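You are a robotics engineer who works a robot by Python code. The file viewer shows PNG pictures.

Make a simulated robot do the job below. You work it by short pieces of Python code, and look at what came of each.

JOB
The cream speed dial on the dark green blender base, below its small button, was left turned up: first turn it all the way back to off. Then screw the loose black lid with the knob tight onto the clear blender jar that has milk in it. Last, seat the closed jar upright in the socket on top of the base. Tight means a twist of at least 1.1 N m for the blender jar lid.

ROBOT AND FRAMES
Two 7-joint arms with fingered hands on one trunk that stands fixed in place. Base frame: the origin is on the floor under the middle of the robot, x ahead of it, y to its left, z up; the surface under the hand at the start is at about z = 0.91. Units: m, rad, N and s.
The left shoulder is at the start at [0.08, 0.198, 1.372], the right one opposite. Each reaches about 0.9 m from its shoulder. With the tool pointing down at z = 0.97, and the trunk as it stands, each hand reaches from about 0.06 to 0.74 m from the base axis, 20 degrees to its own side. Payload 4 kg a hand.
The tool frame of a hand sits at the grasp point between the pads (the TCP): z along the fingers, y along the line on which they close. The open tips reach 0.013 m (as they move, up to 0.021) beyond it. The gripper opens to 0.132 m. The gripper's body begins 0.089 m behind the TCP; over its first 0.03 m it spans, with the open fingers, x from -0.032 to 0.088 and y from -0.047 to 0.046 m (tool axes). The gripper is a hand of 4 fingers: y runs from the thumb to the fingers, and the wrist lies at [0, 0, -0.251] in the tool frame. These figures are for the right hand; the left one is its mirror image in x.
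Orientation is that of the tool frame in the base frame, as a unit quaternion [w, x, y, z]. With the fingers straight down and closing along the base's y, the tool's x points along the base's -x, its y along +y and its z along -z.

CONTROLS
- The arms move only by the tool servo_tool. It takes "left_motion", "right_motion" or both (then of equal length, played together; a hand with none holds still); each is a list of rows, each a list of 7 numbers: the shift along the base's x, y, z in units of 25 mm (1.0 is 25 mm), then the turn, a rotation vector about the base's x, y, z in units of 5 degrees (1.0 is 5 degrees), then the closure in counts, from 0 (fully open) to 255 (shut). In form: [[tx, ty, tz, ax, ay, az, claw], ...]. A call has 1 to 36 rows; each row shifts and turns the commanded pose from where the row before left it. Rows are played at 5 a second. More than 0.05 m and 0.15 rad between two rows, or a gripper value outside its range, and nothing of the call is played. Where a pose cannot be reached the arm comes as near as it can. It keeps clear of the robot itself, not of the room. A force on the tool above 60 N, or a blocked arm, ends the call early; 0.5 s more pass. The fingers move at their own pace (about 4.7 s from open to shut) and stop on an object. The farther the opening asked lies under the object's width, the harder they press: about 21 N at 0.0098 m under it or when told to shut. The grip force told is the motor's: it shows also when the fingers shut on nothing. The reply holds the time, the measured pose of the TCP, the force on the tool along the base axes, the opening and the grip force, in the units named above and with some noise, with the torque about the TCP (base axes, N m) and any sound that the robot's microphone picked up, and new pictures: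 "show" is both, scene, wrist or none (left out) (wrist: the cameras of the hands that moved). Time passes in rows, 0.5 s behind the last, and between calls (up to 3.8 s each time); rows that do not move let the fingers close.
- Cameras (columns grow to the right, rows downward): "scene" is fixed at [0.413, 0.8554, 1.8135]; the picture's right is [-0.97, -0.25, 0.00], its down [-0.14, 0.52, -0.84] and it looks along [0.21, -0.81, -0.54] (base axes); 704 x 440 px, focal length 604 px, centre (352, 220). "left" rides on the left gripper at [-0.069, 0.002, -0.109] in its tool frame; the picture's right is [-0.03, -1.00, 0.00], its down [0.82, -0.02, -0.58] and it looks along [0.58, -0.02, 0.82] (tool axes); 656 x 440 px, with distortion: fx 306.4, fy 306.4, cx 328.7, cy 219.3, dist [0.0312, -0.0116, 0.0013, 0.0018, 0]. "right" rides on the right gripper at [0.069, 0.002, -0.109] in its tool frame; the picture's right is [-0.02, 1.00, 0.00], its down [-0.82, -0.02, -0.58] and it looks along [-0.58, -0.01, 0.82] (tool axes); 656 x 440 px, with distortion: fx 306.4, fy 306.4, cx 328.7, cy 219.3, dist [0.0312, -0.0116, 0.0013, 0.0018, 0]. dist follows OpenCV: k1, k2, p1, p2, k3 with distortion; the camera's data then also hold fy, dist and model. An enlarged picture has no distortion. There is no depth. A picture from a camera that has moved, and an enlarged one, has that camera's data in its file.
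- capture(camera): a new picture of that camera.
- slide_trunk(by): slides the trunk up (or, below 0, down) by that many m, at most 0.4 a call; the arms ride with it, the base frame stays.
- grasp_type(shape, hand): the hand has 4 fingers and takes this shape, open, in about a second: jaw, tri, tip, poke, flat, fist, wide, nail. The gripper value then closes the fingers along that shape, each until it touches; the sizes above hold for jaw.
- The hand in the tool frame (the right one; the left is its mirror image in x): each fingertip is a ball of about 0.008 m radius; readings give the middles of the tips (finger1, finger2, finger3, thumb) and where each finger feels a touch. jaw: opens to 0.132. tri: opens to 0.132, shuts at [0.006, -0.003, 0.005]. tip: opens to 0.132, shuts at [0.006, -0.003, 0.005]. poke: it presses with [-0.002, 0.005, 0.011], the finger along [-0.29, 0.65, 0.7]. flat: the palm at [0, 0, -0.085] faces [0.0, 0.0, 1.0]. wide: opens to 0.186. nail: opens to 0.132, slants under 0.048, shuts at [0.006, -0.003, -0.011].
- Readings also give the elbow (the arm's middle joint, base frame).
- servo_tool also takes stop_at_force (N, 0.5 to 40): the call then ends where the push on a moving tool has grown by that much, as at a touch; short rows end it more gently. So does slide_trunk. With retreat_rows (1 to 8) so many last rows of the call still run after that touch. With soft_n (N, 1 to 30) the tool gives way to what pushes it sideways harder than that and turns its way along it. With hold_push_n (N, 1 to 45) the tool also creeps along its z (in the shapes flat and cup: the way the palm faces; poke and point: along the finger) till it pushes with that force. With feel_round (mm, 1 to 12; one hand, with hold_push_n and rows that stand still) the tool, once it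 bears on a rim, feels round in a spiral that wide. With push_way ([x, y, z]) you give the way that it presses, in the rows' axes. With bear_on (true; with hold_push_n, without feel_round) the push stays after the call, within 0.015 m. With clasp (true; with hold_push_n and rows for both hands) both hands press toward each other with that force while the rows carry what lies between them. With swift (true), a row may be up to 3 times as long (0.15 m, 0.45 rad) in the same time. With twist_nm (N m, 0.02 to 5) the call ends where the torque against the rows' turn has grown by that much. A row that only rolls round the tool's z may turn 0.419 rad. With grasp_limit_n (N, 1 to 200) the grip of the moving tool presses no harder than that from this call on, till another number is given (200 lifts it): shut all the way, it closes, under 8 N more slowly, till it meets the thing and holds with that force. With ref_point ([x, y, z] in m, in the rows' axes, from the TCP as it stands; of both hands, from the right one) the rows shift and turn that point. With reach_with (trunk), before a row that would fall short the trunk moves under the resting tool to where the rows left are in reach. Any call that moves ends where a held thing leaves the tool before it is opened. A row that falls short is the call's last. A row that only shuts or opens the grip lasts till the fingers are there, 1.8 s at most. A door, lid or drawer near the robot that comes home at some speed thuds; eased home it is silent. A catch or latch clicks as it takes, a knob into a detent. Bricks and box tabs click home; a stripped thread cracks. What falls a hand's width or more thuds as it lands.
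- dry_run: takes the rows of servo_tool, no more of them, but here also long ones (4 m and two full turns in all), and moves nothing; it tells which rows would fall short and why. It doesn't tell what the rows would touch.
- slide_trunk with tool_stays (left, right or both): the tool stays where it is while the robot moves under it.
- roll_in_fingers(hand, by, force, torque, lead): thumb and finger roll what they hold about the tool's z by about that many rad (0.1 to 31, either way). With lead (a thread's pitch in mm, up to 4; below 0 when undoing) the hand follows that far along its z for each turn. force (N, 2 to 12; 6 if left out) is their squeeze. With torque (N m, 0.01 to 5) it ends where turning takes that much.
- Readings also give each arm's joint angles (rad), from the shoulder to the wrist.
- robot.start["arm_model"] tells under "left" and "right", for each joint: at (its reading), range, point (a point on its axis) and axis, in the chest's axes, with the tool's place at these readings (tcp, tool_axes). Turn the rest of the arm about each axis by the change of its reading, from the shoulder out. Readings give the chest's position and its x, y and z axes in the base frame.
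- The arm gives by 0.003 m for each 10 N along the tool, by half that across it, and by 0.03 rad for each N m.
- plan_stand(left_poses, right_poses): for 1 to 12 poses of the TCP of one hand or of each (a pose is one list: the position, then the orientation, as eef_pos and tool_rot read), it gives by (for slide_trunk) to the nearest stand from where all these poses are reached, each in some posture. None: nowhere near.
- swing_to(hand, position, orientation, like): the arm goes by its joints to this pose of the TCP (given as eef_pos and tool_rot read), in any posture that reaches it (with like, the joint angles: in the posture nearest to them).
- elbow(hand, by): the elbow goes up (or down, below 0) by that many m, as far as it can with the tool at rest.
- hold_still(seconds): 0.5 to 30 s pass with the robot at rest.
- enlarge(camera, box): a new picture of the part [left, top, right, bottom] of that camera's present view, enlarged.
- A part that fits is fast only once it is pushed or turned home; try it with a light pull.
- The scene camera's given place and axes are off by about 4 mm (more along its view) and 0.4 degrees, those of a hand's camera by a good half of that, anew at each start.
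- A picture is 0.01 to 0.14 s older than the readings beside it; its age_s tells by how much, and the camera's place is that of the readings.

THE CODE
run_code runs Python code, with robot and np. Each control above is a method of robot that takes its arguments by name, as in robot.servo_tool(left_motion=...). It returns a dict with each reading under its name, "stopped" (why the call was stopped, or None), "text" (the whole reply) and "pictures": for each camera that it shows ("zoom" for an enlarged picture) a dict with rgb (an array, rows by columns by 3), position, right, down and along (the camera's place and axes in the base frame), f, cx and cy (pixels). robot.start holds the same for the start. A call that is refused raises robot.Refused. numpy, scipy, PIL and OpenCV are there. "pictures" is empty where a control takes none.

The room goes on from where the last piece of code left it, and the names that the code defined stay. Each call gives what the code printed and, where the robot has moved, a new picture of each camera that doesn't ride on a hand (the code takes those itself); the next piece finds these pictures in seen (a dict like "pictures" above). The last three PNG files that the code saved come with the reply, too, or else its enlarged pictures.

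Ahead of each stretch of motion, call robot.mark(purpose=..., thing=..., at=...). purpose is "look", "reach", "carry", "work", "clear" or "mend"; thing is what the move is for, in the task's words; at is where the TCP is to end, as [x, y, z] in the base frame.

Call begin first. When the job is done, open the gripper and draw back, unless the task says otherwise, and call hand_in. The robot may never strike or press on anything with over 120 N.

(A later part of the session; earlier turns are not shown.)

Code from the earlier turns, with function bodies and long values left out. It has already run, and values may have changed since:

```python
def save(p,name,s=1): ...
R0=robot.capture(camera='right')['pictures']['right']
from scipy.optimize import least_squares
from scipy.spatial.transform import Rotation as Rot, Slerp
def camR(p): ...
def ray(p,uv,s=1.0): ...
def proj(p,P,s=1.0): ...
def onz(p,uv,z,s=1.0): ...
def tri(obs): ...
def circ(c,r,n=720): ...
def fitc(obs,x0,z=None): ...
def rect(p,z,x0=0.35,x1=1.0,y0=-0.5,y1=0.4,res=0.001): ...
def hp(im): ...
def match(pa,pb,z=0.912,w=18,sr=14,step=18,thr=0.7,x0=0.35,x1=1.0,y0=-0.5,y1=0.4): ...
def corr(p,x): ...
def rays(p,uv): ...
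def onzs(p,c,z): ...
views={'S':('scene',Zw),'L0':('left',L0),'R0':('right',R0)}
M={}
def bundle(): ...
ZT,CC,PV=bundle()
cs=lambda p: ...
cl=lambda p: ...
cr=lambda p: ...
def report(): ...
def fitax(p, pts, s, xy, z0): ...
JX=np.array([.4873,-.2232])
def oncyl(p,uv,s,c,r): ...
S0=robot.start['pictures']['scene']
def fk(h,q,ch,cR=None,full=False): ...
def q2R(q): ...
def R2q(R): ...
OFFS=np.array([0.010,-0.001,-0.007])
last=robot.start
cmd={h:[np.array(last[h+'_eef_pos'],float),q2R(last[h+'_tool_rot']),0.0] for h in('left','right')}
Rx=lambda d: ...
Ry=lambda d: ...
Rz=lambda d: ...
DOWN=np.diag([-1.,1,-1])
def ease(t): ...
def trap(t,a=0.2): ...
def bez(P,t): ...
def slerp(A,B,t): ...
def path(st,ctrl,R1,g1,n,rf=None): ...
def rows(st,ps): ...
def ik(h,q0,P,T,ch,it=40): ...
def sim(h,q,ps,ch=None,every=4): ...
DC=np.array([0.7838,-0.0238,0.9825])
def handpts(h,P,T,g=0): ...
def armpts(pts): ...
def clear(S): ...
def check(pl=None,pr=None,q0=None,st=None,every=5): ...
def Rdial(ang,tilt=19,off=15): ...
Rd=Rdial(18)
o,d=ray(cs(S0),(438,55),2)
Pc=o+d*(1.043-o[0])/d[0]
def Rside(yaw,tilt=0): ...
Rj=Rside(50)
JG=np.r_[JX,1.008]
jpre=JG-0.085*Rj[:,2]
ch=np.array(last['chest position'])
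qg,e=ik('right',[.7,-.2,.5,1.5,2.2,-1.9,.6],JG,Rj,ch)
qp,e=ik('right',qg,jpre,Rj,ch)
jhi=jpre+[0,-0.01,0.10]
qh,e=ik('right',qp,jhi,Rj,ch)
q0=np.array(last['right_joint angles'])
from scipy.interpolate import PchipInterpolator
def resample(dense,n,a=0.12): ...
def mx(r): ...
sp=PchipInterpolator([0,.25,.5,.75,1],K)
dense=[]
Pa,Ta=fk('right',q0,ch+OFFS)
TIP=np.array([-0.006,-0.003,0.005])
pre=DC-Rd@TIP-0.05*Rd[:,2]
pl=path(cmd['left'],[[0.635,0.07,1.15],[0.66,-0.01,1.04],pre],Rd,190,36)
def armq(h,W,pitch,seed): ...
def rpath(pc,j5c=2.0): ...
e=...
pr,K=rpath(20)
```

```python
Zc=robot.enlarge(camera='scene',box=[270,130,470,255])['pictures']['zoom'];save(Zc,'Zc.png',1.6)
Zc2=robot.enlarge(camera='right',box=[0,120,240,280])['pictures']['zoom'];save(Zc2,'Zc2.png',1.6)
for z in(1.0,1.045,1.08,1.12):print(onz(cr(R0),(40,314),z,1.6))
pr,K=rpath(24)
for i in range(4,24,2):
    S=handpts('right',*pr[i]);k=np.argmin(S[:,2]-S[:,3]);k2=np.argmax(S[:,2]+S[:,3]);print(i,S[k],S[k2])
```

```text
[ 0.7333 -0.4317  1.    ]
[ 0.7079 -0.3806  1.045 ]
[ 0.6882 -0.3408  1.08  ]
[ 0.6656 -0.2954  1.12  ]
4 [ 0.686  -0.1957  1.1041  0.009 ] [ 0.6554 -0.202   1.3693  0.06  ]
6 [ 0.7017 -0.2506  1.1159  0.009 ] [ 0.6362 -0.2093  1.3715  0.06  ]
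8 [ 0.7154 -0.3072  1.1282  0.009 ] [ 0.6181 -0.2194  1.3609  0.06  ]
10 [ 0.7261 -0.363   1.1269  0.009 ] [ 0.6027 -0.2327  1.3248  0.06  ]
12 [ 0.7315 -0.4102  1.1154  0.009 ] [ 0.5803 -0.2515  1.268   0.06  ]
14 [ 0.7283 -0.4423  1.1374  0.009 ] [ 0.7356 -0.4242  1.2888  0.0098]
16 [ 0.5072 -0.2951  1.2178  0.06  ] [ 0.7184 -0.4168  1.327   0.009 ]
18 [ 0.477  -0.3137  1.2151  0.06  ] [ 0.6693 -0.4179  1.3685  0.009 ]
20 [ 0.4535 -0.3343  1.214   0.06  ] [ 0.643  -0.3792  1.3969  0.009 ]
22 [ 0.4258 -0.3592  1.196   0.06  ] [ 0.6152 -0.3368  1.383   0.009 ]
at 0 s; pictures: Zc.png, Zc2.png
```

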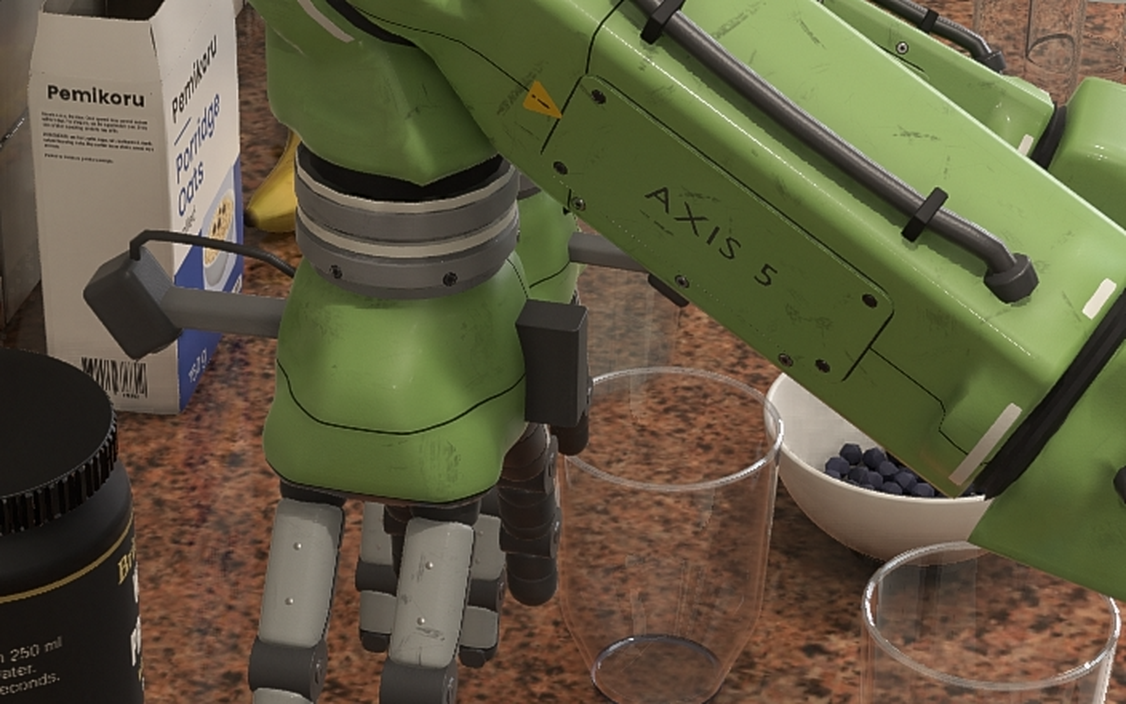

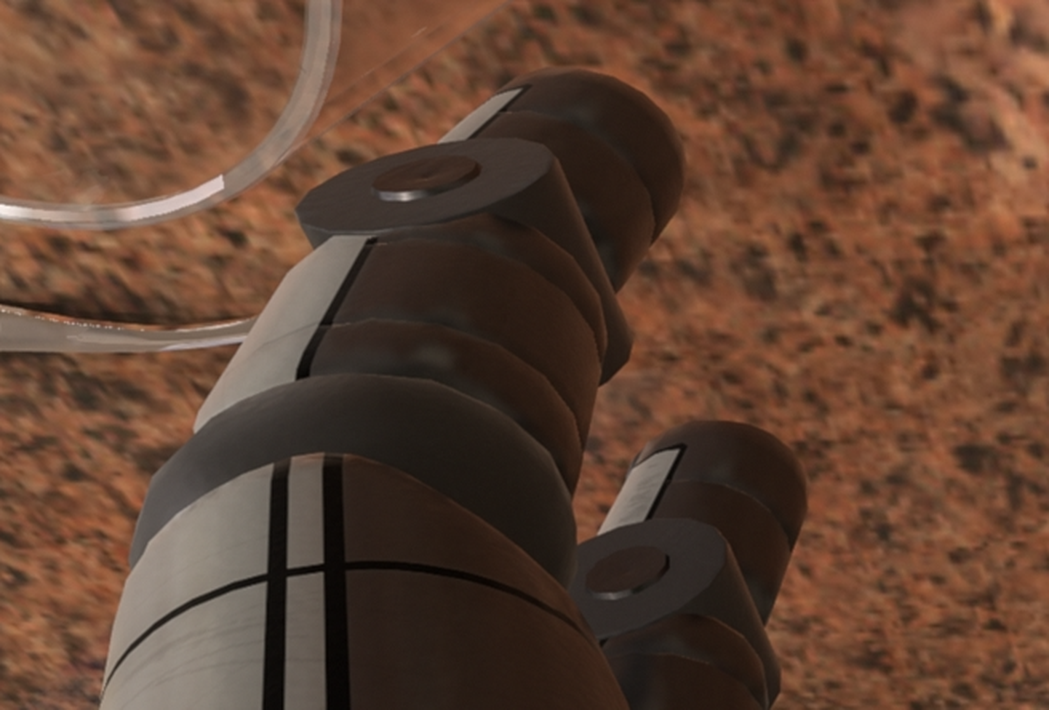

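```python
robot.mark(purpose='reach',thing='cream speed dial',at=[float(v) for v in pre])
last=robot.grasp_type(shape='tip',hand='left');print(last['text'])
L1=robot.capture(camera='left')['pictures']['left'];save(L1,'L1.png',1.6)
z=robot.enlarge(camera='scene',box=[250,170,450,295])['pictures']['zoom'];save(z,'z.png',1.3)
q1=check(pl,pr,every=36)
```

```text
time: 0.9
left_eef_pos: [0.6314, 0.0831, 1.2268]
left_tool_rot: [-0.001, -0.001, 1.0, -0.001]
left_wrist_force: [0.1, 0.9, -0.4]
left_wrist_torque: [0.01, -0.02, 0.0]
left_width: 0.1318
left_grip_force: 0.1
left_shape: tip
left_fingertips: [[-0.0188, 0.0748, 0.0052], [0.0184, 0.0738, 0.0044], [0.0181, -0.0741, 0.0053], [-0.0173, -0.0743, 0.0053]]
left_joint angles: [-0.209, 0.88, 1.148, 0.035, 1.864, 2.841, -2.639]
left_elbow: [0.3384, 0.1431, 1.3689]
right_eef_pos: [0.6836, -0.1967, 1.1043]
right_tool_rot: [0.0, 0.001, 1.0, 0.002]
right_wrist_force: [-0.6, 0.7, 0.1]
right_wrist_torque: [-0.01, 0.02, 0.01]
right_width: 0.1316
right_grip_force: 0.1
right_shape: jaw
right_fingertips: [[0.0174, 0.0741, 0.0048], [-0.018, 0.0741, 0.0052], [-0.0174, -0.0736, 0.0052], [0.0179, -0.0745, 0.0053]]
right_joint angles: [0.0, 0.862, 0.506, 0.642, 2.025, 2.667, 0.454]
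right_elbow: [0.3789, -0.197, 1.2641]
trunk travel left (down, up): [-0.781, 0.059]
chest position: [0.0137, 0.0005, 1.3734]
chest axes: [[1.0, 0.0, -0.0096], [0.0001, 1.0, 0.0003], [0.0096, -0.0003, 1.0]]
l 35 [-0.59  0.31  0.31  0.97  1.72  0.96 -0.9 ] err 0.000 [ 0.73  -0.029  0.993] el [0.24 0.1  1.09]
r 35 [ 1.02 -0.7   1.54  0.71  2.49 -2.42  0.9 ] err 0.000 [ 0.433 -0.298  1.108] el [ 0.11 -0.23  1.15]
{'l-jar': (0.04, 33), 'l-lid': (0.044, 35), 'l-knob': (0.024, 34), 'l-base': (0.049, 35), 'l-top': (0.047, 34), 'r-jar': (0.037, 14), 'r-cup': (0.064, 1)}
at 1 s; pictures: scene, L1.png, z.png
```

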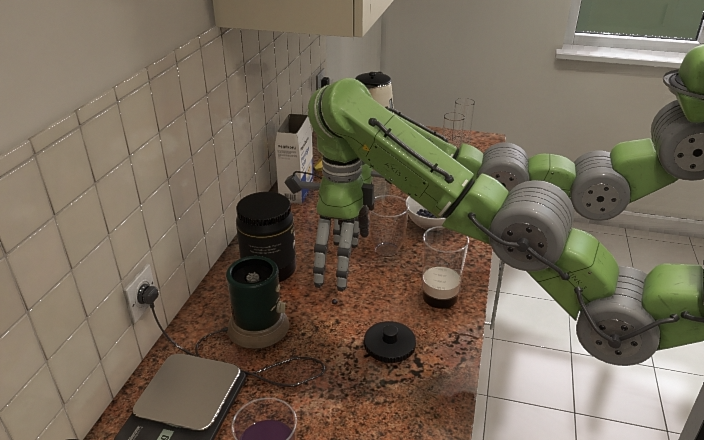

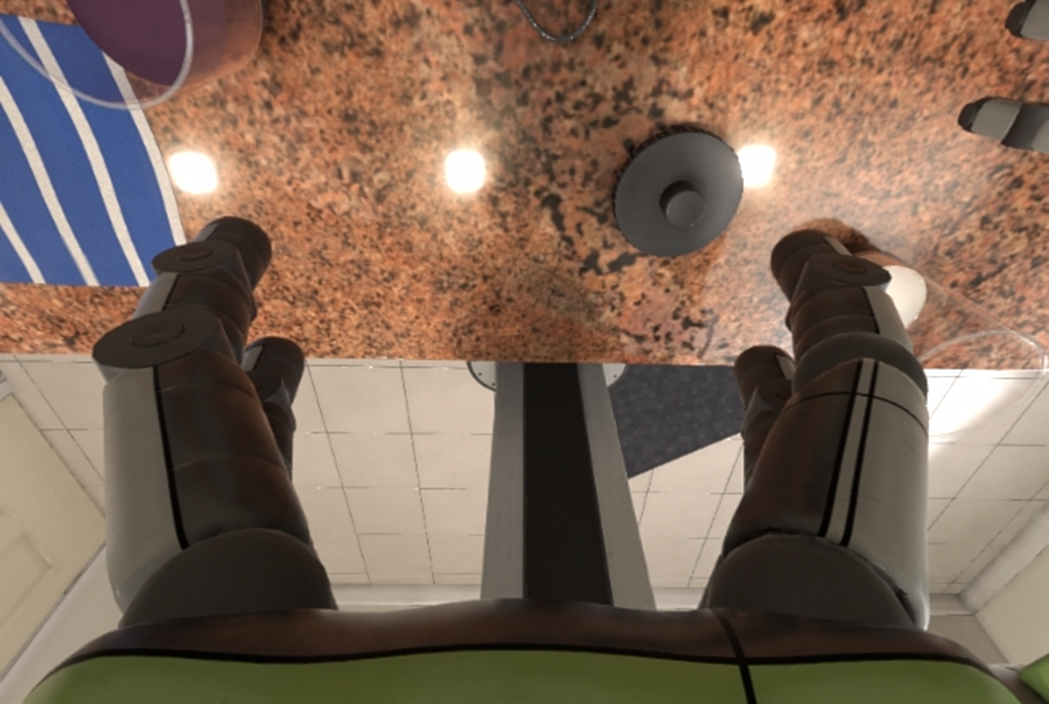

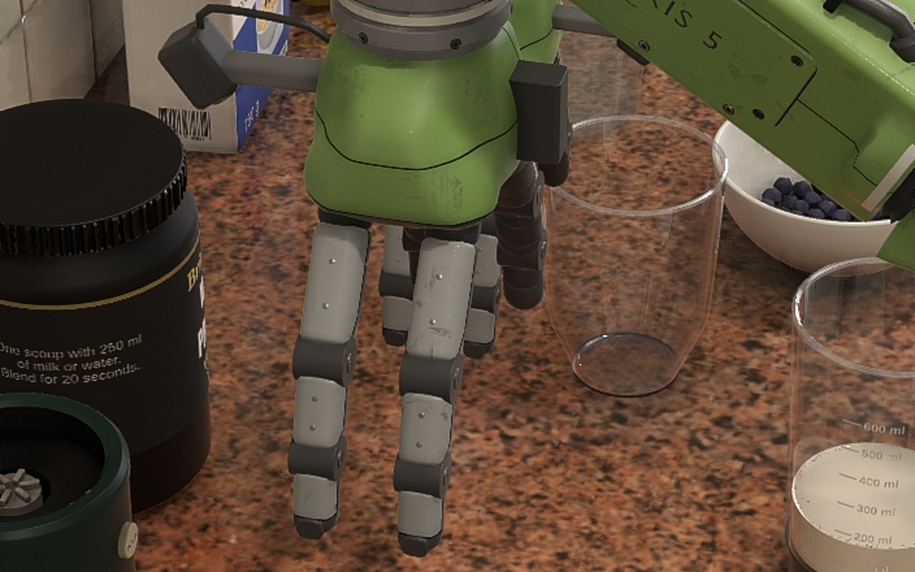

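```python
def meas(h):return np.array(last[h+'_eef_pos'],float),q2R(last[h+'_tool_rot'])
def go(pl=None,pr=None,quiet=False,**kw):
    global last
    a={}
    if pl:a['left_motion']=rows(cmd['left'],pl)
    if pr:a['right_motion']=rows(cmd['right'],pr)
    last=robot.servo_tool(**a,**kw)
    if not quiet:print(last['text'])
    print('stopped:',last['stopped'])
    for h,ps in(('left',pl),('right',pr)):
        if ps:
            cmd[h]=[np.array(ps[-1][0]),np.array(ps[-1][1]),ps[-1][2]];P,T=meas(h)
            print(h,'meas-cmd',P-cmd[h][0],np.degrees(Rot.from_matrix(T@cmd[h][1].T).as_rotvec()))
def sync(h):
    P,T=meas(h);cmd[h][0]=P;cmd[h][1]=T
t=robot.dry_run(left_motion=rows(cmd['left'],pl),right_motion=rows(cmd['right'],pr))['text'];print(t[:60])
assert t.startswith('every row')
go(pl,pr)
L2=robot.capture(camera='left')['pictures']['left'];save(L2,'L2.png',1.6)
R2=robot.capture(camera='right')['pictures']['right'];save(R2,'R2.png',1.6)
z=robot.enlarge(camera='scene',box=[215,235,415,360])['pictures']['zoom'];save(z,'z.png',1.6)
```

```text
every row is in reach
left fingertips at the last pose, as n
time: 8.4
left_eef_pos: [0.7091, -0.0207, 1.0126]
left_tool_rot: [0.525, 0.055, 0.837, 0.145]
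left_wrist_force: [0.2, -0.1, -0.5]
left_wrist_torque: [-0.05, -0.04, 0.02]
left_width: 0.0363
left_grip_force: 7.4
left_shape: tip
left_fingertips: [[-0.0178, 0.0202, 0.0035], [0.0183, 0.0192, 0.0035], [0.0183, -0.0207, 0.0036], [-0.0174, -0.0247, 0.0041]]
left_joint angles: [-0.588, 0.173, 0.555, 0.991, 1.913, 1.119, -1.169]
left_elbow: [0.222, 0.1047, 1.1081]
right_eef_pos: [0.5438, -0.29, 1.179]
right_tool_rot: [-0.378, 0.631, 0.047, 0.676]
right_wrist_force: [0.3, 0.4, 0.1]
right_wrist_torque: [-0.04, -0.02, 0.0]
right_width: 0.1316
right_grip_force: 0.0
right_shape: jaw
right_fingertips: [[0.0174, 0.0741, 0.0048], [-0.018, 0.0741, 0.0052], [-0.0174, -0.0736, 0.0052], [0.0179, -0.0745, 0.0053]]
right_joint angles: [0.742, -0.719, 1.47, 0.876, 2.236, -1.571, 0.899]
right_elbow: [0.1035, -0.2165, 1.1527]
left joints allow a turn about the tool's z of: [2.269, -4.189]
right joints allow a turn about the tool's z of: [0.0, -4.189]
the right upper arm leant on something, up to 60 N
trunk travel left (down, up): [-0.784, 0.056]
chest position: [0.0115, -0.0009, 1.3751]
chest axes: [[1.0, 0.0, -0.0081], [0.0, 1.0, 0.0007], [0.0081, -0.0007, 1.0]]
hardest press of base, trunk or arm so far: 55 N
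stops so far: 1
stopped in row 31 (right hand): the arm was blocked (upper arm on the robot's body); the commanded pose is now the measured one
stopped: stopped in row 31 (right hand): the arm was blocked (upper arm on the robot's body); the commanded pose is now the measured one
left meas-cmd [-0.0206  0.0083  0.0196] [-1.8397  7.9558  1.1533]
right meas-cmd [0.1111 0.0083 0.071 ] [ 26.1563   8.1251 -13.7075]
at 9 s; hardest press of base, trunk or arm so far: 55 N; pictures: scene, L2.png, R2.png, z.png
```

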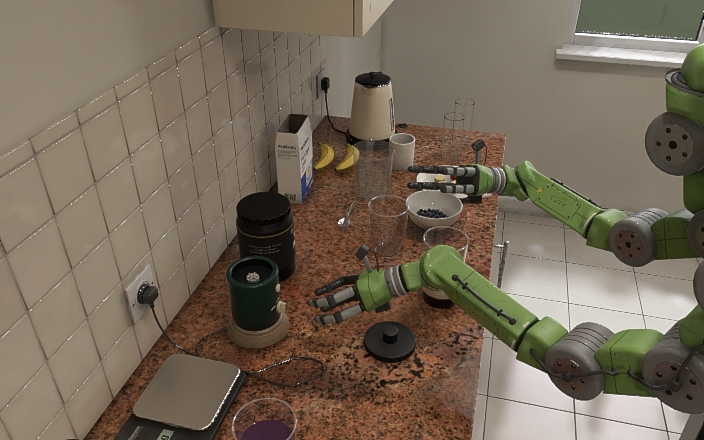

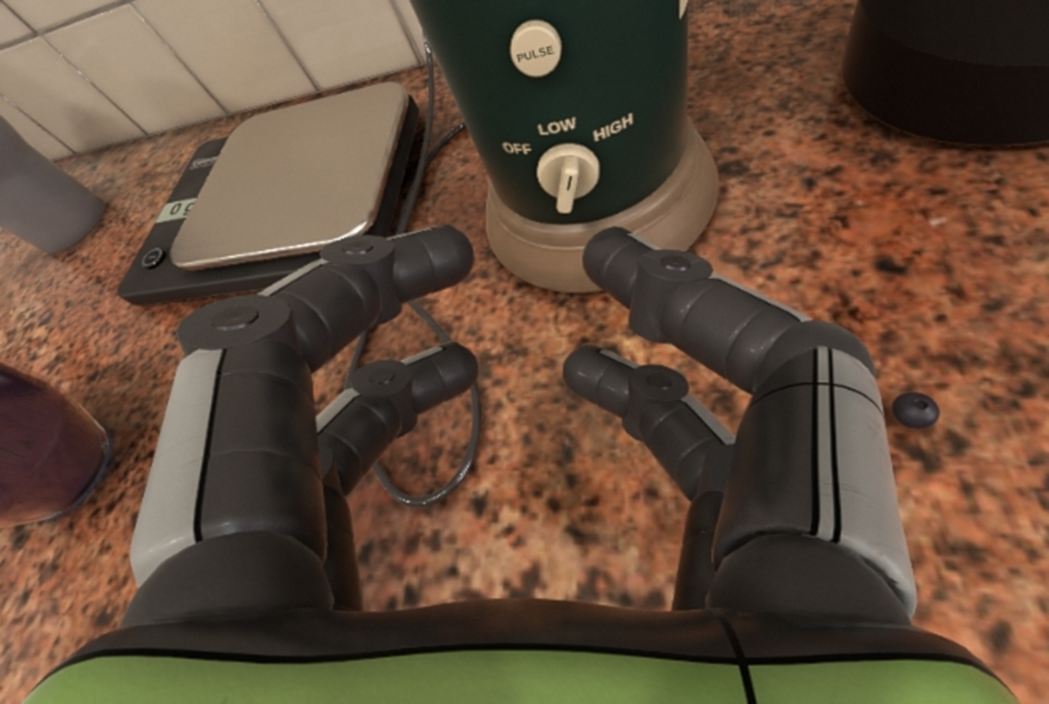

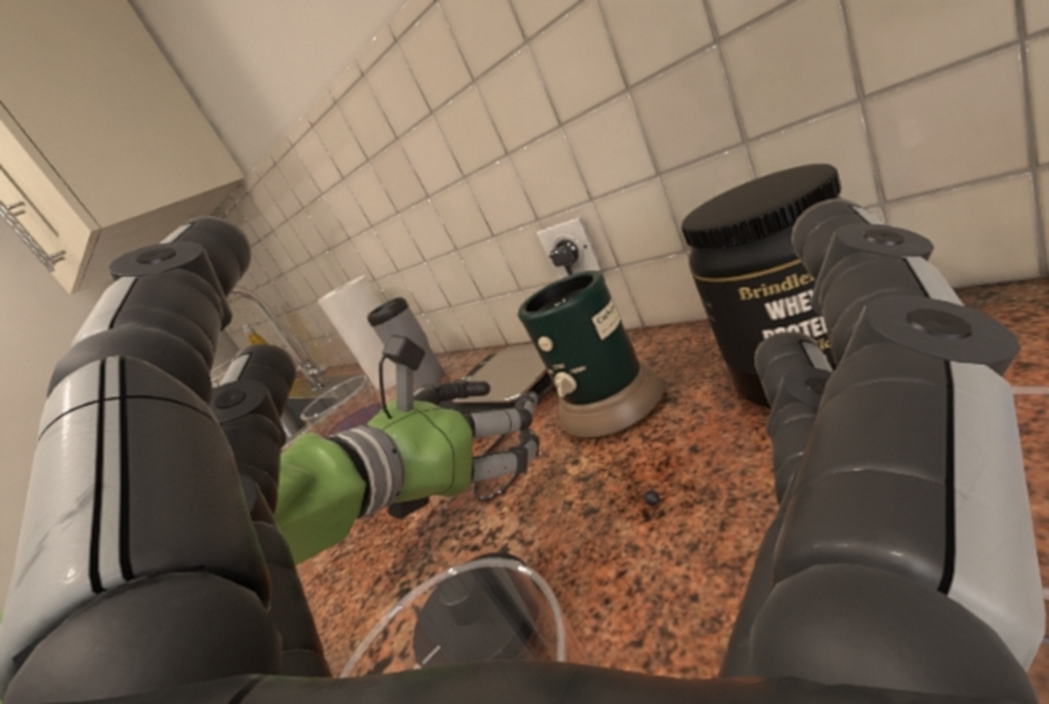

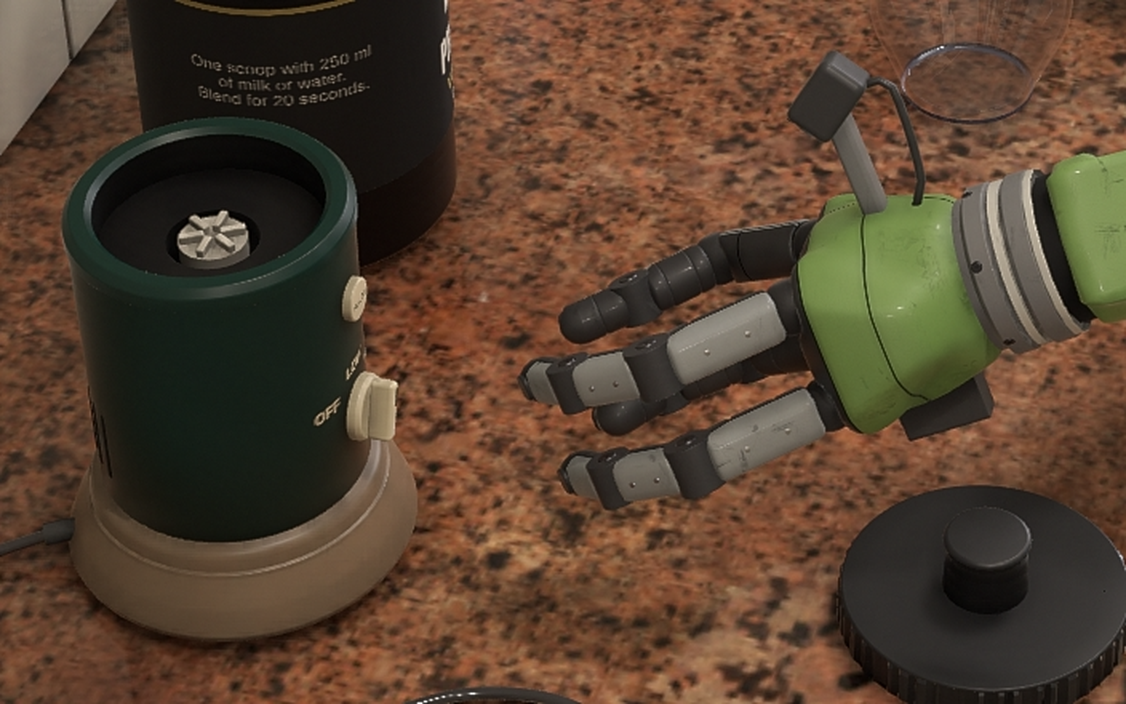

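```python
sync('left');sync('right');cmd['left'][2]=164
qn=np.array(last['right_joint angles']);ch=np.array(last['chest position'])
P,T,pts=fk('right',qn,ch+OFFS,full=True);print(P,pts)
for pitch in(5,10,15,20,25):
    a=armq('right',pts[5],pitch,qn[:4]);q,e=ik('right',np.r_[a,qn[4:]],P,T,ch);pp=fk('right',q,ch+OFFS,full=True)[2]
    print(pitch,np.round(q,2),'j3',pp[2],'el',pp[3])
ZD3=robot.enlarge(camera='left',box=[300,65,410,140])['pictures']['zoom'];save(ZD3,'ZD3.png',1.6)
ZD4=robot.enlarge(camera='right',box=[290,160,460,280])['pictures']['zoom'];save(ZD4,'ZD4.png',1.6)
z=robot.enlarge(camera='scene',box=[404,40,704,440])['pictures']['zoom'];save(z,'z.png',1.6)
```

```text
[ 0.542  -0.2914  1.1762] [[ 0.0883 -0.199   1.4675]
 [ 0.0883 -0.1989  1.3675]
 [ 0.0067 -0.1242  1.2411]
 [ 0.1106 -0.2194  1.1429]
 [ 0.184  -0.2866  1.1124]
 [ 0.3367 -0.4267  1.124 ]
 [ 0.3939 -0.389   1.1386]]
5 [ 0.74 -0.68  1.39  0.96  2.22 -1.56  0.93] j3 [ 0.0099 -0.1272  1.2374] el [ 0.1102 -0.2191  1.1326]
10 [ 0.74 -0.58  1.17  1.16  2.19 -1.54  1.01] j3 [ 0.0199 -0.1364  1.2273] el [ 0.1105 -0.2193  1.1073]
15 [ 0.74 -0.45  0.9   1.37  2.16 -1.53  1.09] j3 [ 0.0342 -0.1495  1.2163] el [ 0.1124 -0.221   1.0812]
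20 [ 0.74 -0.26  0.55  1.63  2.13 -1.51  1.17] j3 [ 0.056  -0.1694  1.2053] el [ 0.1161 -0.2245  1.0541]
25 [ 0.74  0.13 -0.21  2.08  2.1  -1.5   1.25] j3 [ 0.1044 -0.2139  1.2009] el [ 0.1209 -0.2288  1.0306]
at 9 s; hardest press of base, trunk or arm so far: 55 N; pictures: ZD3.png, ZD4.png, z.png
```

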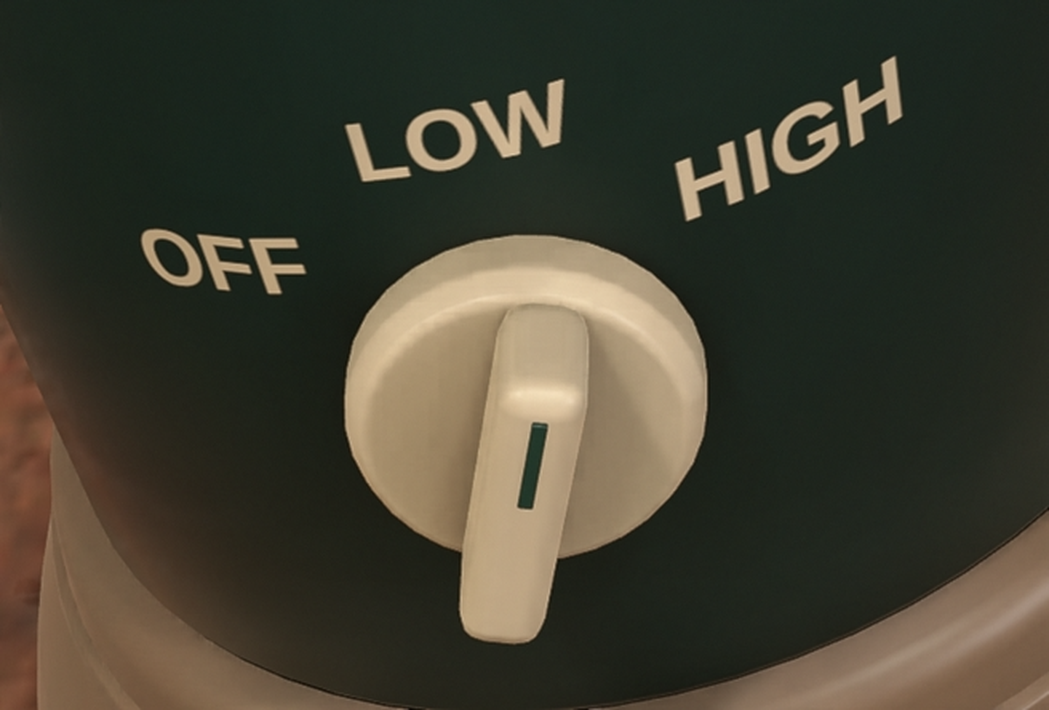

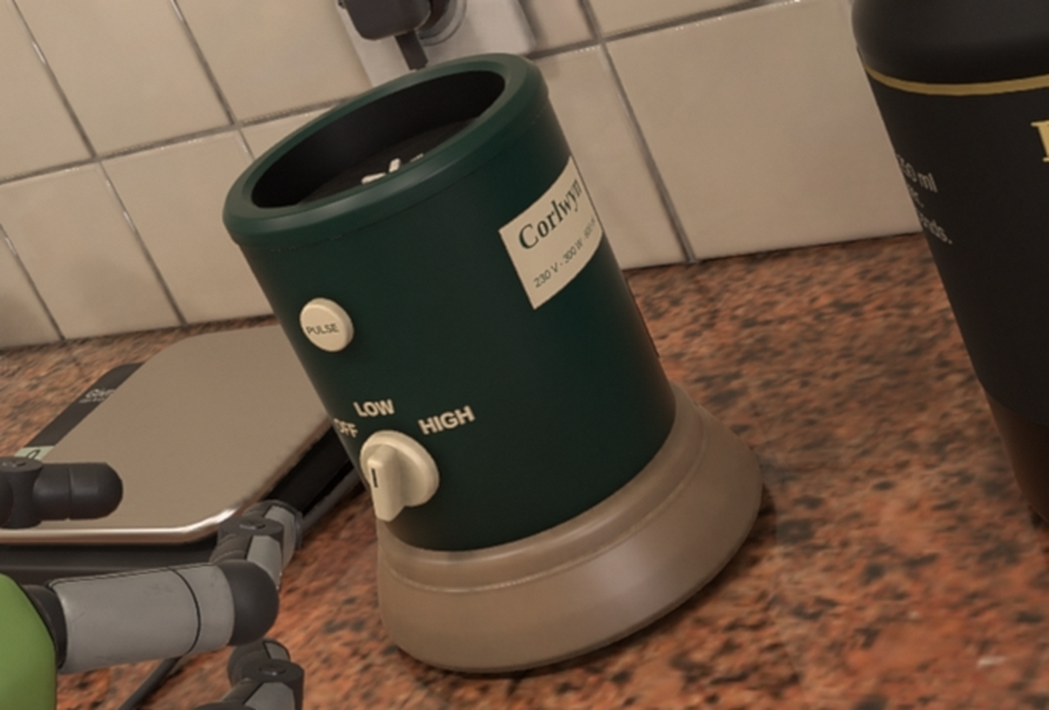

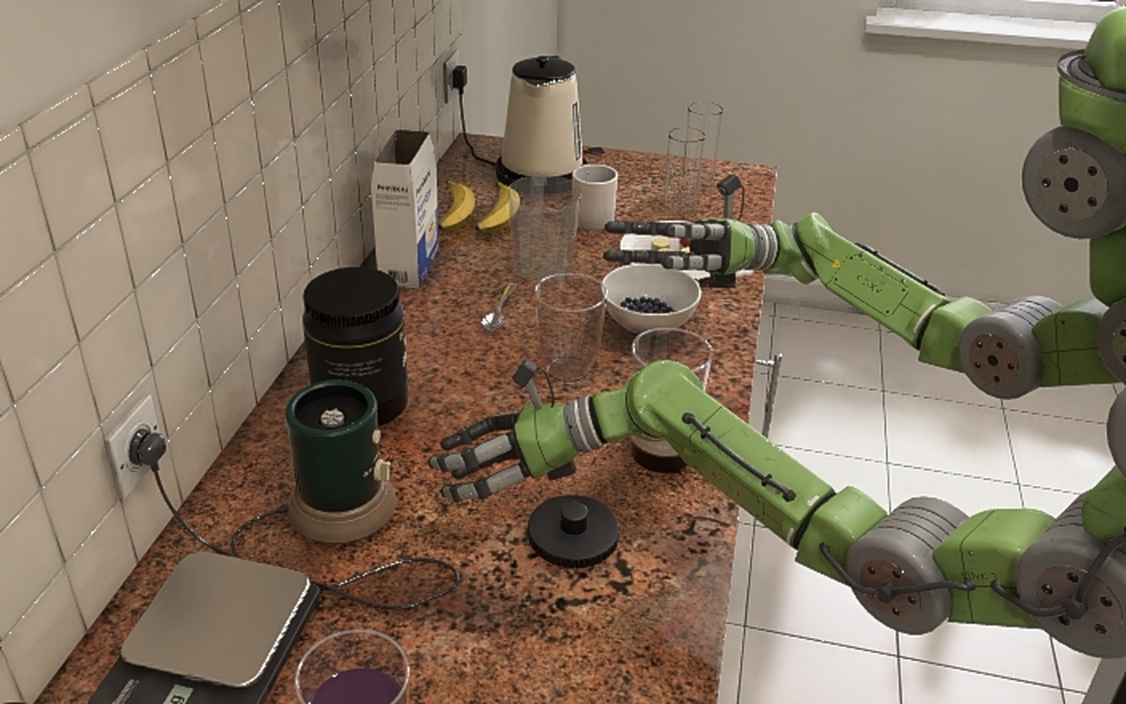

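```python
robot.mark(purpose='mend',thing='right upper arm off the robot body',at=[float(v) for v in cmd['right'][0]])
last=robot.elbow(hand='right',by=-0.10);print(last['text'])
L3=robot.capture(camera='left')['pictures']['left']
R3=robot.capture(camera='right')['pictures']['right']
ZD3=robot.enlarge(camera='left',box=[300,65,410,140])['pictures']['zoom'];save(ZD3,'ZD3.png',1.6)
ZD4=robot.enlarge(camera='right',box=[290,160,460,280])['pictures']['zoom'];save(ZD4,'ZD4.png',1.6)
ZJ4=robot.enlarge(camera='right',box=[190,310,380,440])['pictures']['zoom'];save(ZJ4,'ZJ4.png',1.6)
R3z=robot.enlarge(camera='right',box=[200,200,530,425])['pictures']['zoom']
Zw2=robot.enlarge(camera='scene',box=[150,190,550,440])['pictures']['zoom']
views.update({'S2':('scene',Zw2),'L3':('left',L3),'R3':('right',R3z)})
for a,b in[('S2','L3'),('R0','L3'),('S2','R3'),('R0','R3'),('L3','R3')]:
    m=match(views[a][1],views[b][1]);M[a,b]=m
    if m:print(a,b,len(m),np.mean([k[3] for k in m],0),np.std([k[3] for k in m],0))
ZT,CC,PV=bundle()
```

```text
time: 10.3
left_eef_pos: [0.7084, -0.0198, 1.0126]
left_tool_rot: [0.526, 0.055, 0.837, 0.145]
left_wrist_force: [0.3, -0.2, -1.7]
left_wrist_torque: [-0.02, 0.01, 0.0]
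left_width: 0.0468
left_grip_force: 0.1
left_shape: tip
left_fingertips: [[-0.0179, 0.0317, 0.0049], [0.0187, 0.0317, 0.0053], [0.0177, -0.0332, 0.0045], [-0.0177, -0.0308, 0.0057]]
left_joint angles: [-0.588, 0.171, 0.564, 0.997, 1.916, 1.124, -1.18]
left_elbow: [0.2179, 0.1027, 1.1055]
right_eef_pos: [0.5434, -0.2901, 1.1788]
right_tool_rot: [-0.378, 0.63, 0.047, 0.676]
right_wrist_force: [-0.4, -0.3, 0.4]
right_wrist_torque: [0.0, 0.04, -0.01]
right_width: 0.1316
right_grip_force: 0.1
right_shape: jaw
right_fingertips: [[0.0174, 0.0741, 0.0048], [-0.018, 0.0741, 0.0052], [-0.0174, -0.0736, 0.0052], [0.0179, -0.0745, 0.0053]]
right_joint angles: [0.742, -0.717, 1.466, 0.892, 2.232, -1.569, 0.913]
right_elbow: [0.1016, -0.2165, 1.1468]
the right upper arm leant on something, up to 50 N
trunk travel left (down, up): [-0.784, 0.056]
chest position: [0.0104, -0.001, 1.3709]
chest axes: [[1.0, 0.0, -0.008], [0.0, 1.0, 0.0008], [0.008, -0.0008, 1.0]]
hardest press of base, trunk or arm so far: 55 N
stops so far: 1
S2 L3 55 [0.002  0.0062 0.    ] [0.0018 0.0023 0.    ]
R0 L3 68 [0.0008 0.0046 0.    ] [0.003  0.0023 0.    ]
S2 R3 138 [-0.0032  0.0037  0.    ] [0.0014 0.0012 0.    ]
R0 R3 178 [-0.0014  0.0003  0.    ] [0.0016 0.0016 0.    ]
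L3 R3 75 [-0.0033 -0.003   0.    ] [0.0034 0.0036 0.    ]
z 0.9101898498853214 0.0005079425649679416 rms 0.22340132496631984 mm
scene [-0.     -0.003  -0.0024 -0.0051 -0.0019 -0.0014] [0.0011 0.0008 0.0025 0.0004 0.0009 0.0005]
left [ 0.0014  0.001  -0.0063 -0.0002 -0.0002  0.0019] [0.0006 0.0006 0.0006 0.001  0.0009 0.0012]
right [0.0003 0.0011 0.0042 0.0027 0.0036 0.0012] [0.0004 0.0003 0.0008 0.0009 0.0009 0.001 ]
at 10 s; hardest press of base, trunk or arm so far: 55 N; pictures: scene, ZD3.png, ZD4.png, ZJ4.png
```

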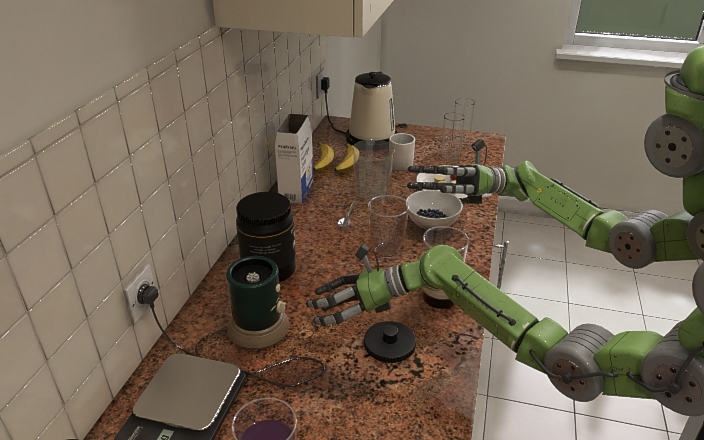

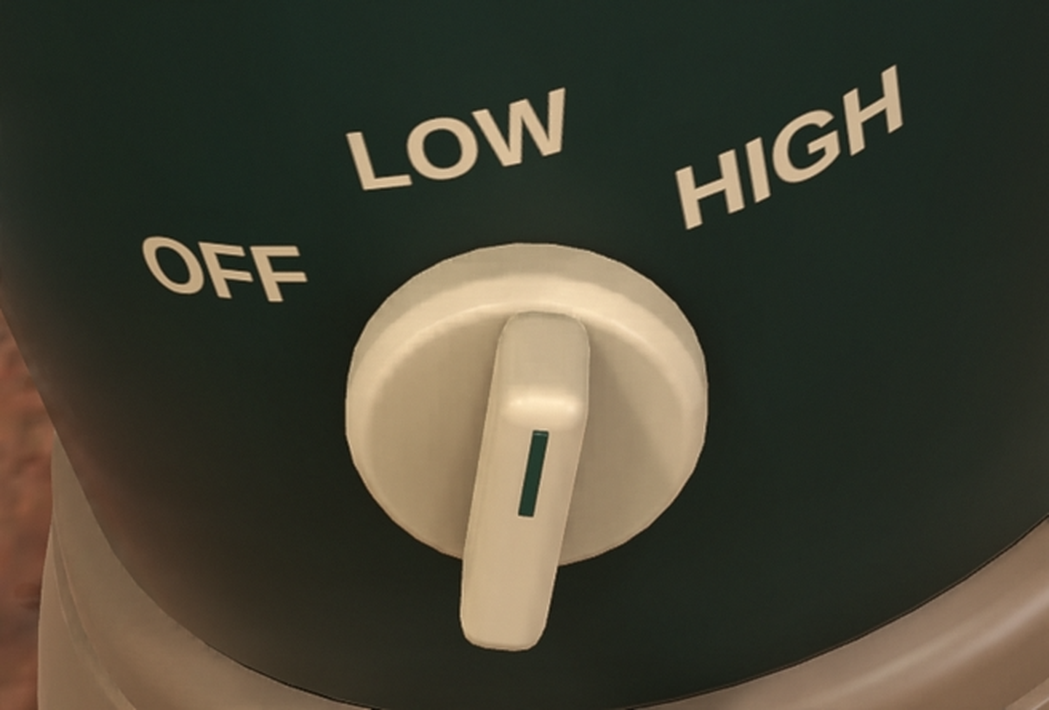

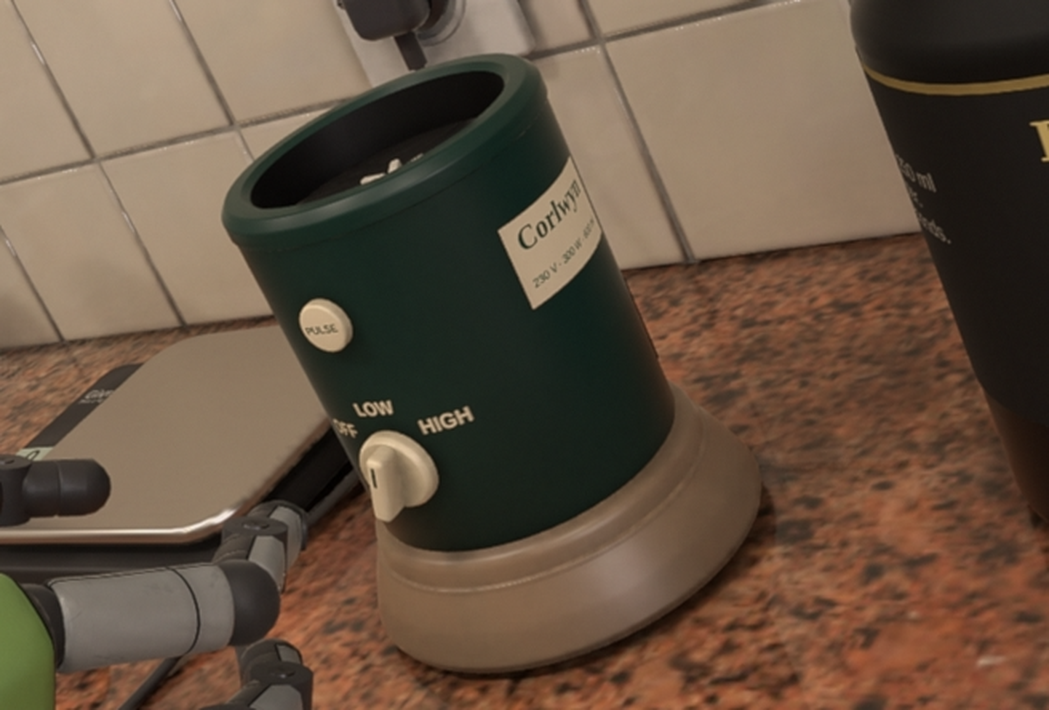

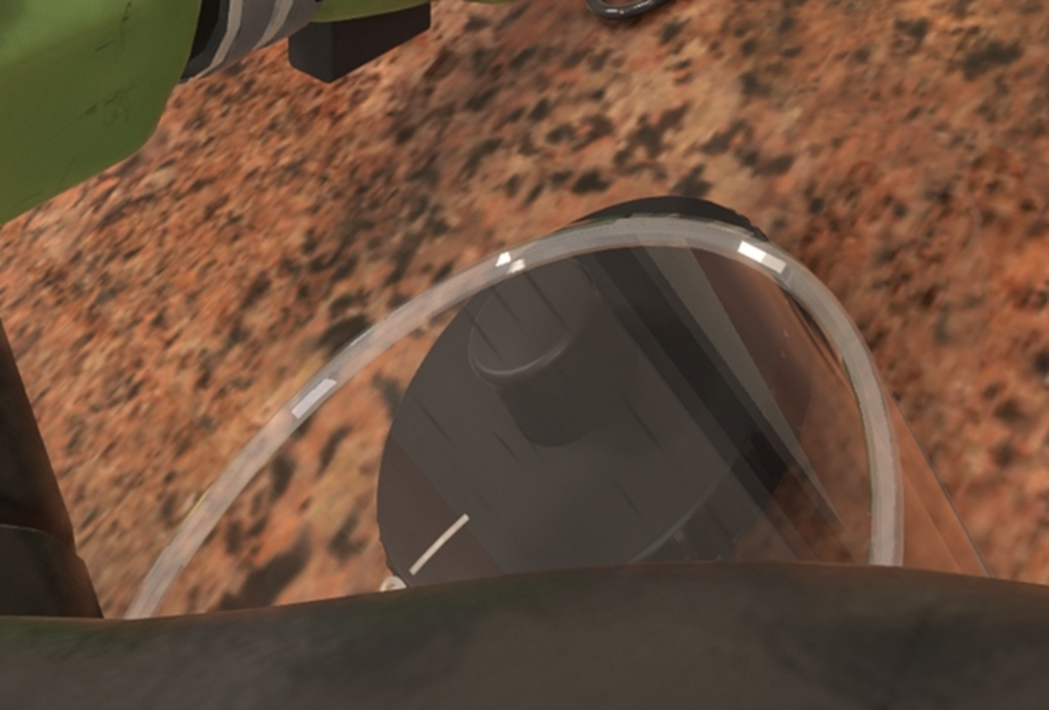

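```python
sync('left');sync('right');ch=np.array(last['chest position']);qn=np.array(last['right_joint angles'])
Rj=Rside(60)
tgt=np.array([0.54,-0.30,1.15])
for tgt,Rt in[(np.array([0.54,-0.29,1.14]),Rside(58)),(np.array([0.58,-0.29,1.15]),Rside(45)),(np.array([0.60,-0.31,1.16]),Rside(40))]:
    pr=path(cmd['right'],[tgt],Rt,0,8)
    sim('right',qn,pr,every=2);check(None,pr,every=9)
    print(robot.dry_run(right_motion=rows(cmd['right'],pr))['text'][:300])
```

```text
1 [ 0.75 -0.61  1.43  0.83  2.25 -1.69  0.92] err 0.0000 tcp [ 0.543 -0.29   1.172] j3 [ 0.02 -0.13  1.23] el [ 0.12 -0.23  1.14] wr [ 0.35 -0.44  1.13]
3 [ 0.77 -0.43  1.36  0.73  2.31 -1.9   0.9 ] err 0.0000 tcp [ 0.542 -0.29   1.159] j3 [ 0.04 -0.15  1.21] el [ 0.15 -0.26  1.14] wr [ 0.37 -0.47  1.13]
5 [ 0.77 -0.27  1.29  0.64  2.35 -2.1   0.89] err 0.0000 tcp [ 0.541 -0.29   1.147] j3 [ 0.05 -0.17  1.2 ] el [ 0.17 -0.28  1.14] wr [ 0.39 -0.49  1.13]
7 [ 0.76 -0.18  1.25  0.6   2.38 -2.21  0.88] err 0.0001 tcp [ 0.54 -0.29  1.14] j3 [ 0.07 -0.18  1.2 ] el [ 0.18 -0.29  1.15] wr [ 0.41 -0.5   1.14]
r 7 [ 0.76 -0.18  1.25  0.6   2.38 -2.21  0.88] err 0.000 [ 0.54 -0.29  1.14] el [ 0.18 -0.29  1.15]
{'r-jar': (0.037, 7), 'r-cup': (0.066, 6)}
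every row is in reach
right fingertips at the last pose, as now bent (base frame): [[0.603, -0.325, 1.159], [0.603, -0.325, 1.123], [0.478, -0.247, 1.122], [0.478, -0.247, 1.158]]
1 [ 0.73 -0.64  1.45  0.85  2.21 -1.61  0.89] err 0.0000 tcp [ 0.55  -0.29   1.173] j3 [ 0.01 -0.13  1.23] el [ 0.12 -0.23  1.14] wr [ 0.35 -0.44  1.13]
3 [ 0.73 -0.51  1.4   0.79  2.18 -1.69  0.82] err 0.0000 tcp [ 0.562 -0.29   1.164] j3 [ 0.03 -0.14  1.22] el [ 0.14 -0.25  1.14] wr [ 0.37 -0.45  1.14]
5 [ 0.71 -0.39  1.35  0.74  2.15 -1.76  0.75] err 0.0000 tcp [ 0.573 -0.29   1.155] j3 [ 0.04 -0.16  1.21] el [ 0.16 -0.26  1.14] wr [ 0.39 -0.46  1.14]
7 [ 0.71 -0.33  1.32  0.71  2.12 -1.8   0.7 ] err 0.0000 tcp [ 0.58 -0.29  1.15] j3 [ 0.05 -0.16  1.2 ] el [ 0.17 -0.27  1.14] wr [ 0.4  -0.47  1.15]
r 7 [ 0.71 -0.33  1.32  0.71  2.12 -1.8   0.7 ] err 0.000 [ 0.58 -0.29  1.15] el [ 0.17 -0.27  1.14]
{'r-jar': (0.046, 7), 'r-cup': (0.073, 3)}
every row is in reach
right fingertips at the last pose, as now bent (base frame): [[0.634, -0.339, 1.169], [0.634, -0.339, 1.133], [0.529, -0.234, 1.133], [0.529, -0.234, 1.169]]
1 [ 0.73 -0.63  1.45  0.85  2.19 -1.59  0.88] err 0.0000 tcp [ 0.554 -0.294  1.175] j3 [ 0.01 -0.13  1.23] el [ 0.12 -0.23  1.14] wr [ 0.35 -0.44  1.13]
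3 [ 0.72 -0.5   1.41  0.79  2.14 -1.63  0.81] err 0.0000 tcp [ 0.572 -0.3    1.169] j3 [ 0.03 -0.15  1.22] el [ 0.14 -0.25  1.14] wr [ 0.37 -0.45  1.14]
5 [ 0.71 -0.37  1.36  0.73  2.09 -1.67  0.72] err 0.0000 tcp [ 0.589 -0.306  1.164] j3 [ 0.04 -0.16  1.21] el [ 0.16 -0.26  1.14] wr [ 0.39 -0.46  1.15]
7 [ 0.71 -0.3   1.33  0.7   2.05 -1.68  0.67] err 0.0000 tcp [ 0.6  -0.31  1.16] j3 [ 0.05 -0.17  1.2 ] el [ 0.17 -0.27  1.15] wr [ 0.41 -0.47  1.16]
r 7 [ 0.71 -0.3   1.33  0.7   2.05 -1.68  0.67] err 0.000 [ 0.6  -0.31  1.16] el [ 0.17 -0.27  1.15]
{'r-jar': (0.059, 7), 'r-cup': (0.076, 1)}
every row is in reach
right fingertips at the last pose, as now bent (base frame): [[0.649, -0.364, 1.179], [0.649, -0.364, 1.143], [0.554, -0.25, 1.143], [0.554, -0.25, 1.179]]
at 10 s; hardest press of base, trunk or arm so far: 55 N; pictures: scene
```

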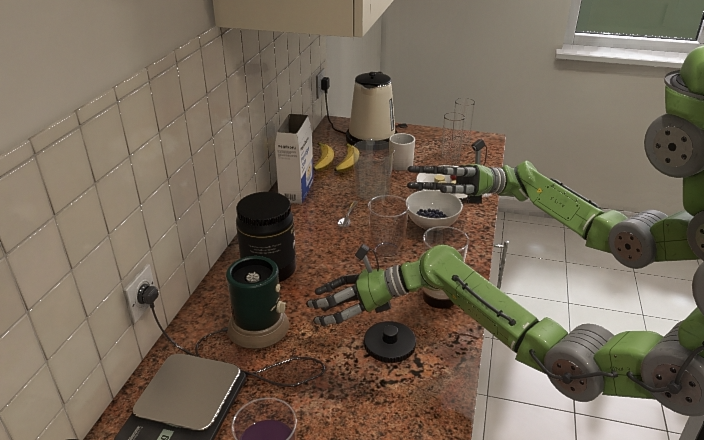

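```python
tgt=np.array([0.54,-0.29,1.14])
pr=path(cmd['right'],[tgt],Rside(58),0,7);print(mx(rows(cmd['right'],pr)))
robot.mark(purpose='mend',thing='right upper arm off the robot body',at=[float(v) for v in tgt])
go(None,pr)
if last['stopped'] is None:
    last=robot.elbow(hand='right',by=-0.07);print(last['text'])
```

```text
(np.float64(0.007), np.float64(0.1089))
time: 12.2
left_eef_pos: [0.7082, -0.0201, 1.0124]
left_tool_rot: [0.524, 0.056, 0.837, 0.145]
left_wrist_force: [0.1, 0.4, 0.6]
left_wrist_torque: [0.05, -0.02, 0.0]
left_width: 0.0468
left_grip_force: 0.1
left_shape: tip
left_fingertips: [[-0.0179, 0.0317, 0.0049], [0.0187, 0.0317, 0.0053], [0.0177, -0.0332, 0.0045], [-0.0177, -0.0308, 0.0057]]
left_joint angles: [-0.588, 0.169, 0.565, 0.998, 1.918, 1.126, -1.182]
left_elbow: [0.2194, 0.1058, 1.1046]
right_eef_pos: [0.5395, -0.2913, 1.1422]
right_tool_rot: [-0.345, 0.617, 0.342, 0.619]
right_wrist_force: [-0.3, 0.5, -0.2]
right_wrist_torque: [-0.02, 0.0, 0.01]
right_width: 0.1316
right_grip_force: 0.0
right_shape: jaw
right_fingertips: [[0.0174, 0.0741, 0.0048], [-0.018, 0.0741, 0.0052], [-0.0174, -0.0736, 0.0052], [0.0179, -0.0745, 0.0053]]
right_joint angles: [0.768, -0.176, 1.227, 0.604, 2.391, -2.227, 0.876]
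right_elbow: [0.1765, -0.2899, 1.154]
right joints allow a turn about the tool's z of: [2.269, -4.014]
the right upper arm leant on something, up to 11 N
trunk travel left (down, up): [-0.78, 0.06]
chest position: [0.0107, -0.0012, 1.3709]
chest axes: [[1.0, 0.0, -0.0082], [0.0, 1.0, 0.001], [0.0082, -0.001, 1.0]]
hardest press of base, trunk or arm so far: 55 N
stops so far: 1
stopped: None
right meas-cmd [-0.0005 -0.0013  0.0022] [ 0.2912 -0.0239  0.1328]
time: 13.4
left_eef_pos: [0.7084, -0.0202, 1.0122]
left_tool_rot: [0.524, 0.056, 0.837, 0.145]
left_wrist_force: [-0.5, 0.3, 0.7]
left_wrist_torque: [0.02, 0.01, -0.04]
left_width: 0.0468
left_grip_force: 0.0
left_shape: tip
left_fingertips: [[-0.0179, 0.0317, 0.0049], [0.0187, 0.0317, 0.0053], [0.0177, -0.0332, 0.0045], [-0.0177, -0.0308, 0.0057]]
left_joint angles: [-0.588, 0.152, 0.613, 0.963, 1.916, 1.124, -1.178]
left_elbow: [0.2194, 0.1058, 1.1046]
right_eef_pos: [0.5409, -0.2925, 1.139]
right_tool_rot: [-0.344, 0.618, 0.34, 0.62]
right_wrist_force: [-0.1, 0.1, 0.0]
right_wrist_torque: [-0.03, 0.0, -0.01]
right_width: 0.1316
right_grip_force: 0.1
right_shape: jaw
right_fingertips: [[0.0174, 0.0741, 0.0048], [-0.018, 0.0741, 0.0052], [-0.0174, -0.0736, 0.0052], [0.0179, -0.0745, 0.0053]]
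right_joint angles: [0.768, -0.159, 1.159, 0.691, 2.395, -2.222, 0.911]
right_elbow: [0.1783, -0.2909, 1.143]
trunk travel left (down, up): [-0.78, 0.06]
chest position: [0.0114, -0.0012, 1.3673]
chest axes: [[1.0, 0.0, -0.0083], [0.0, 1.0, 0.0011], [0.0083, -0.0011, 1.0]]
hardest press of base, trunk or arm so far: 55 N
stops so far: 1
at 13 s; hardest press of base, trunk or arm so far: 55 N; pictures: scene
```

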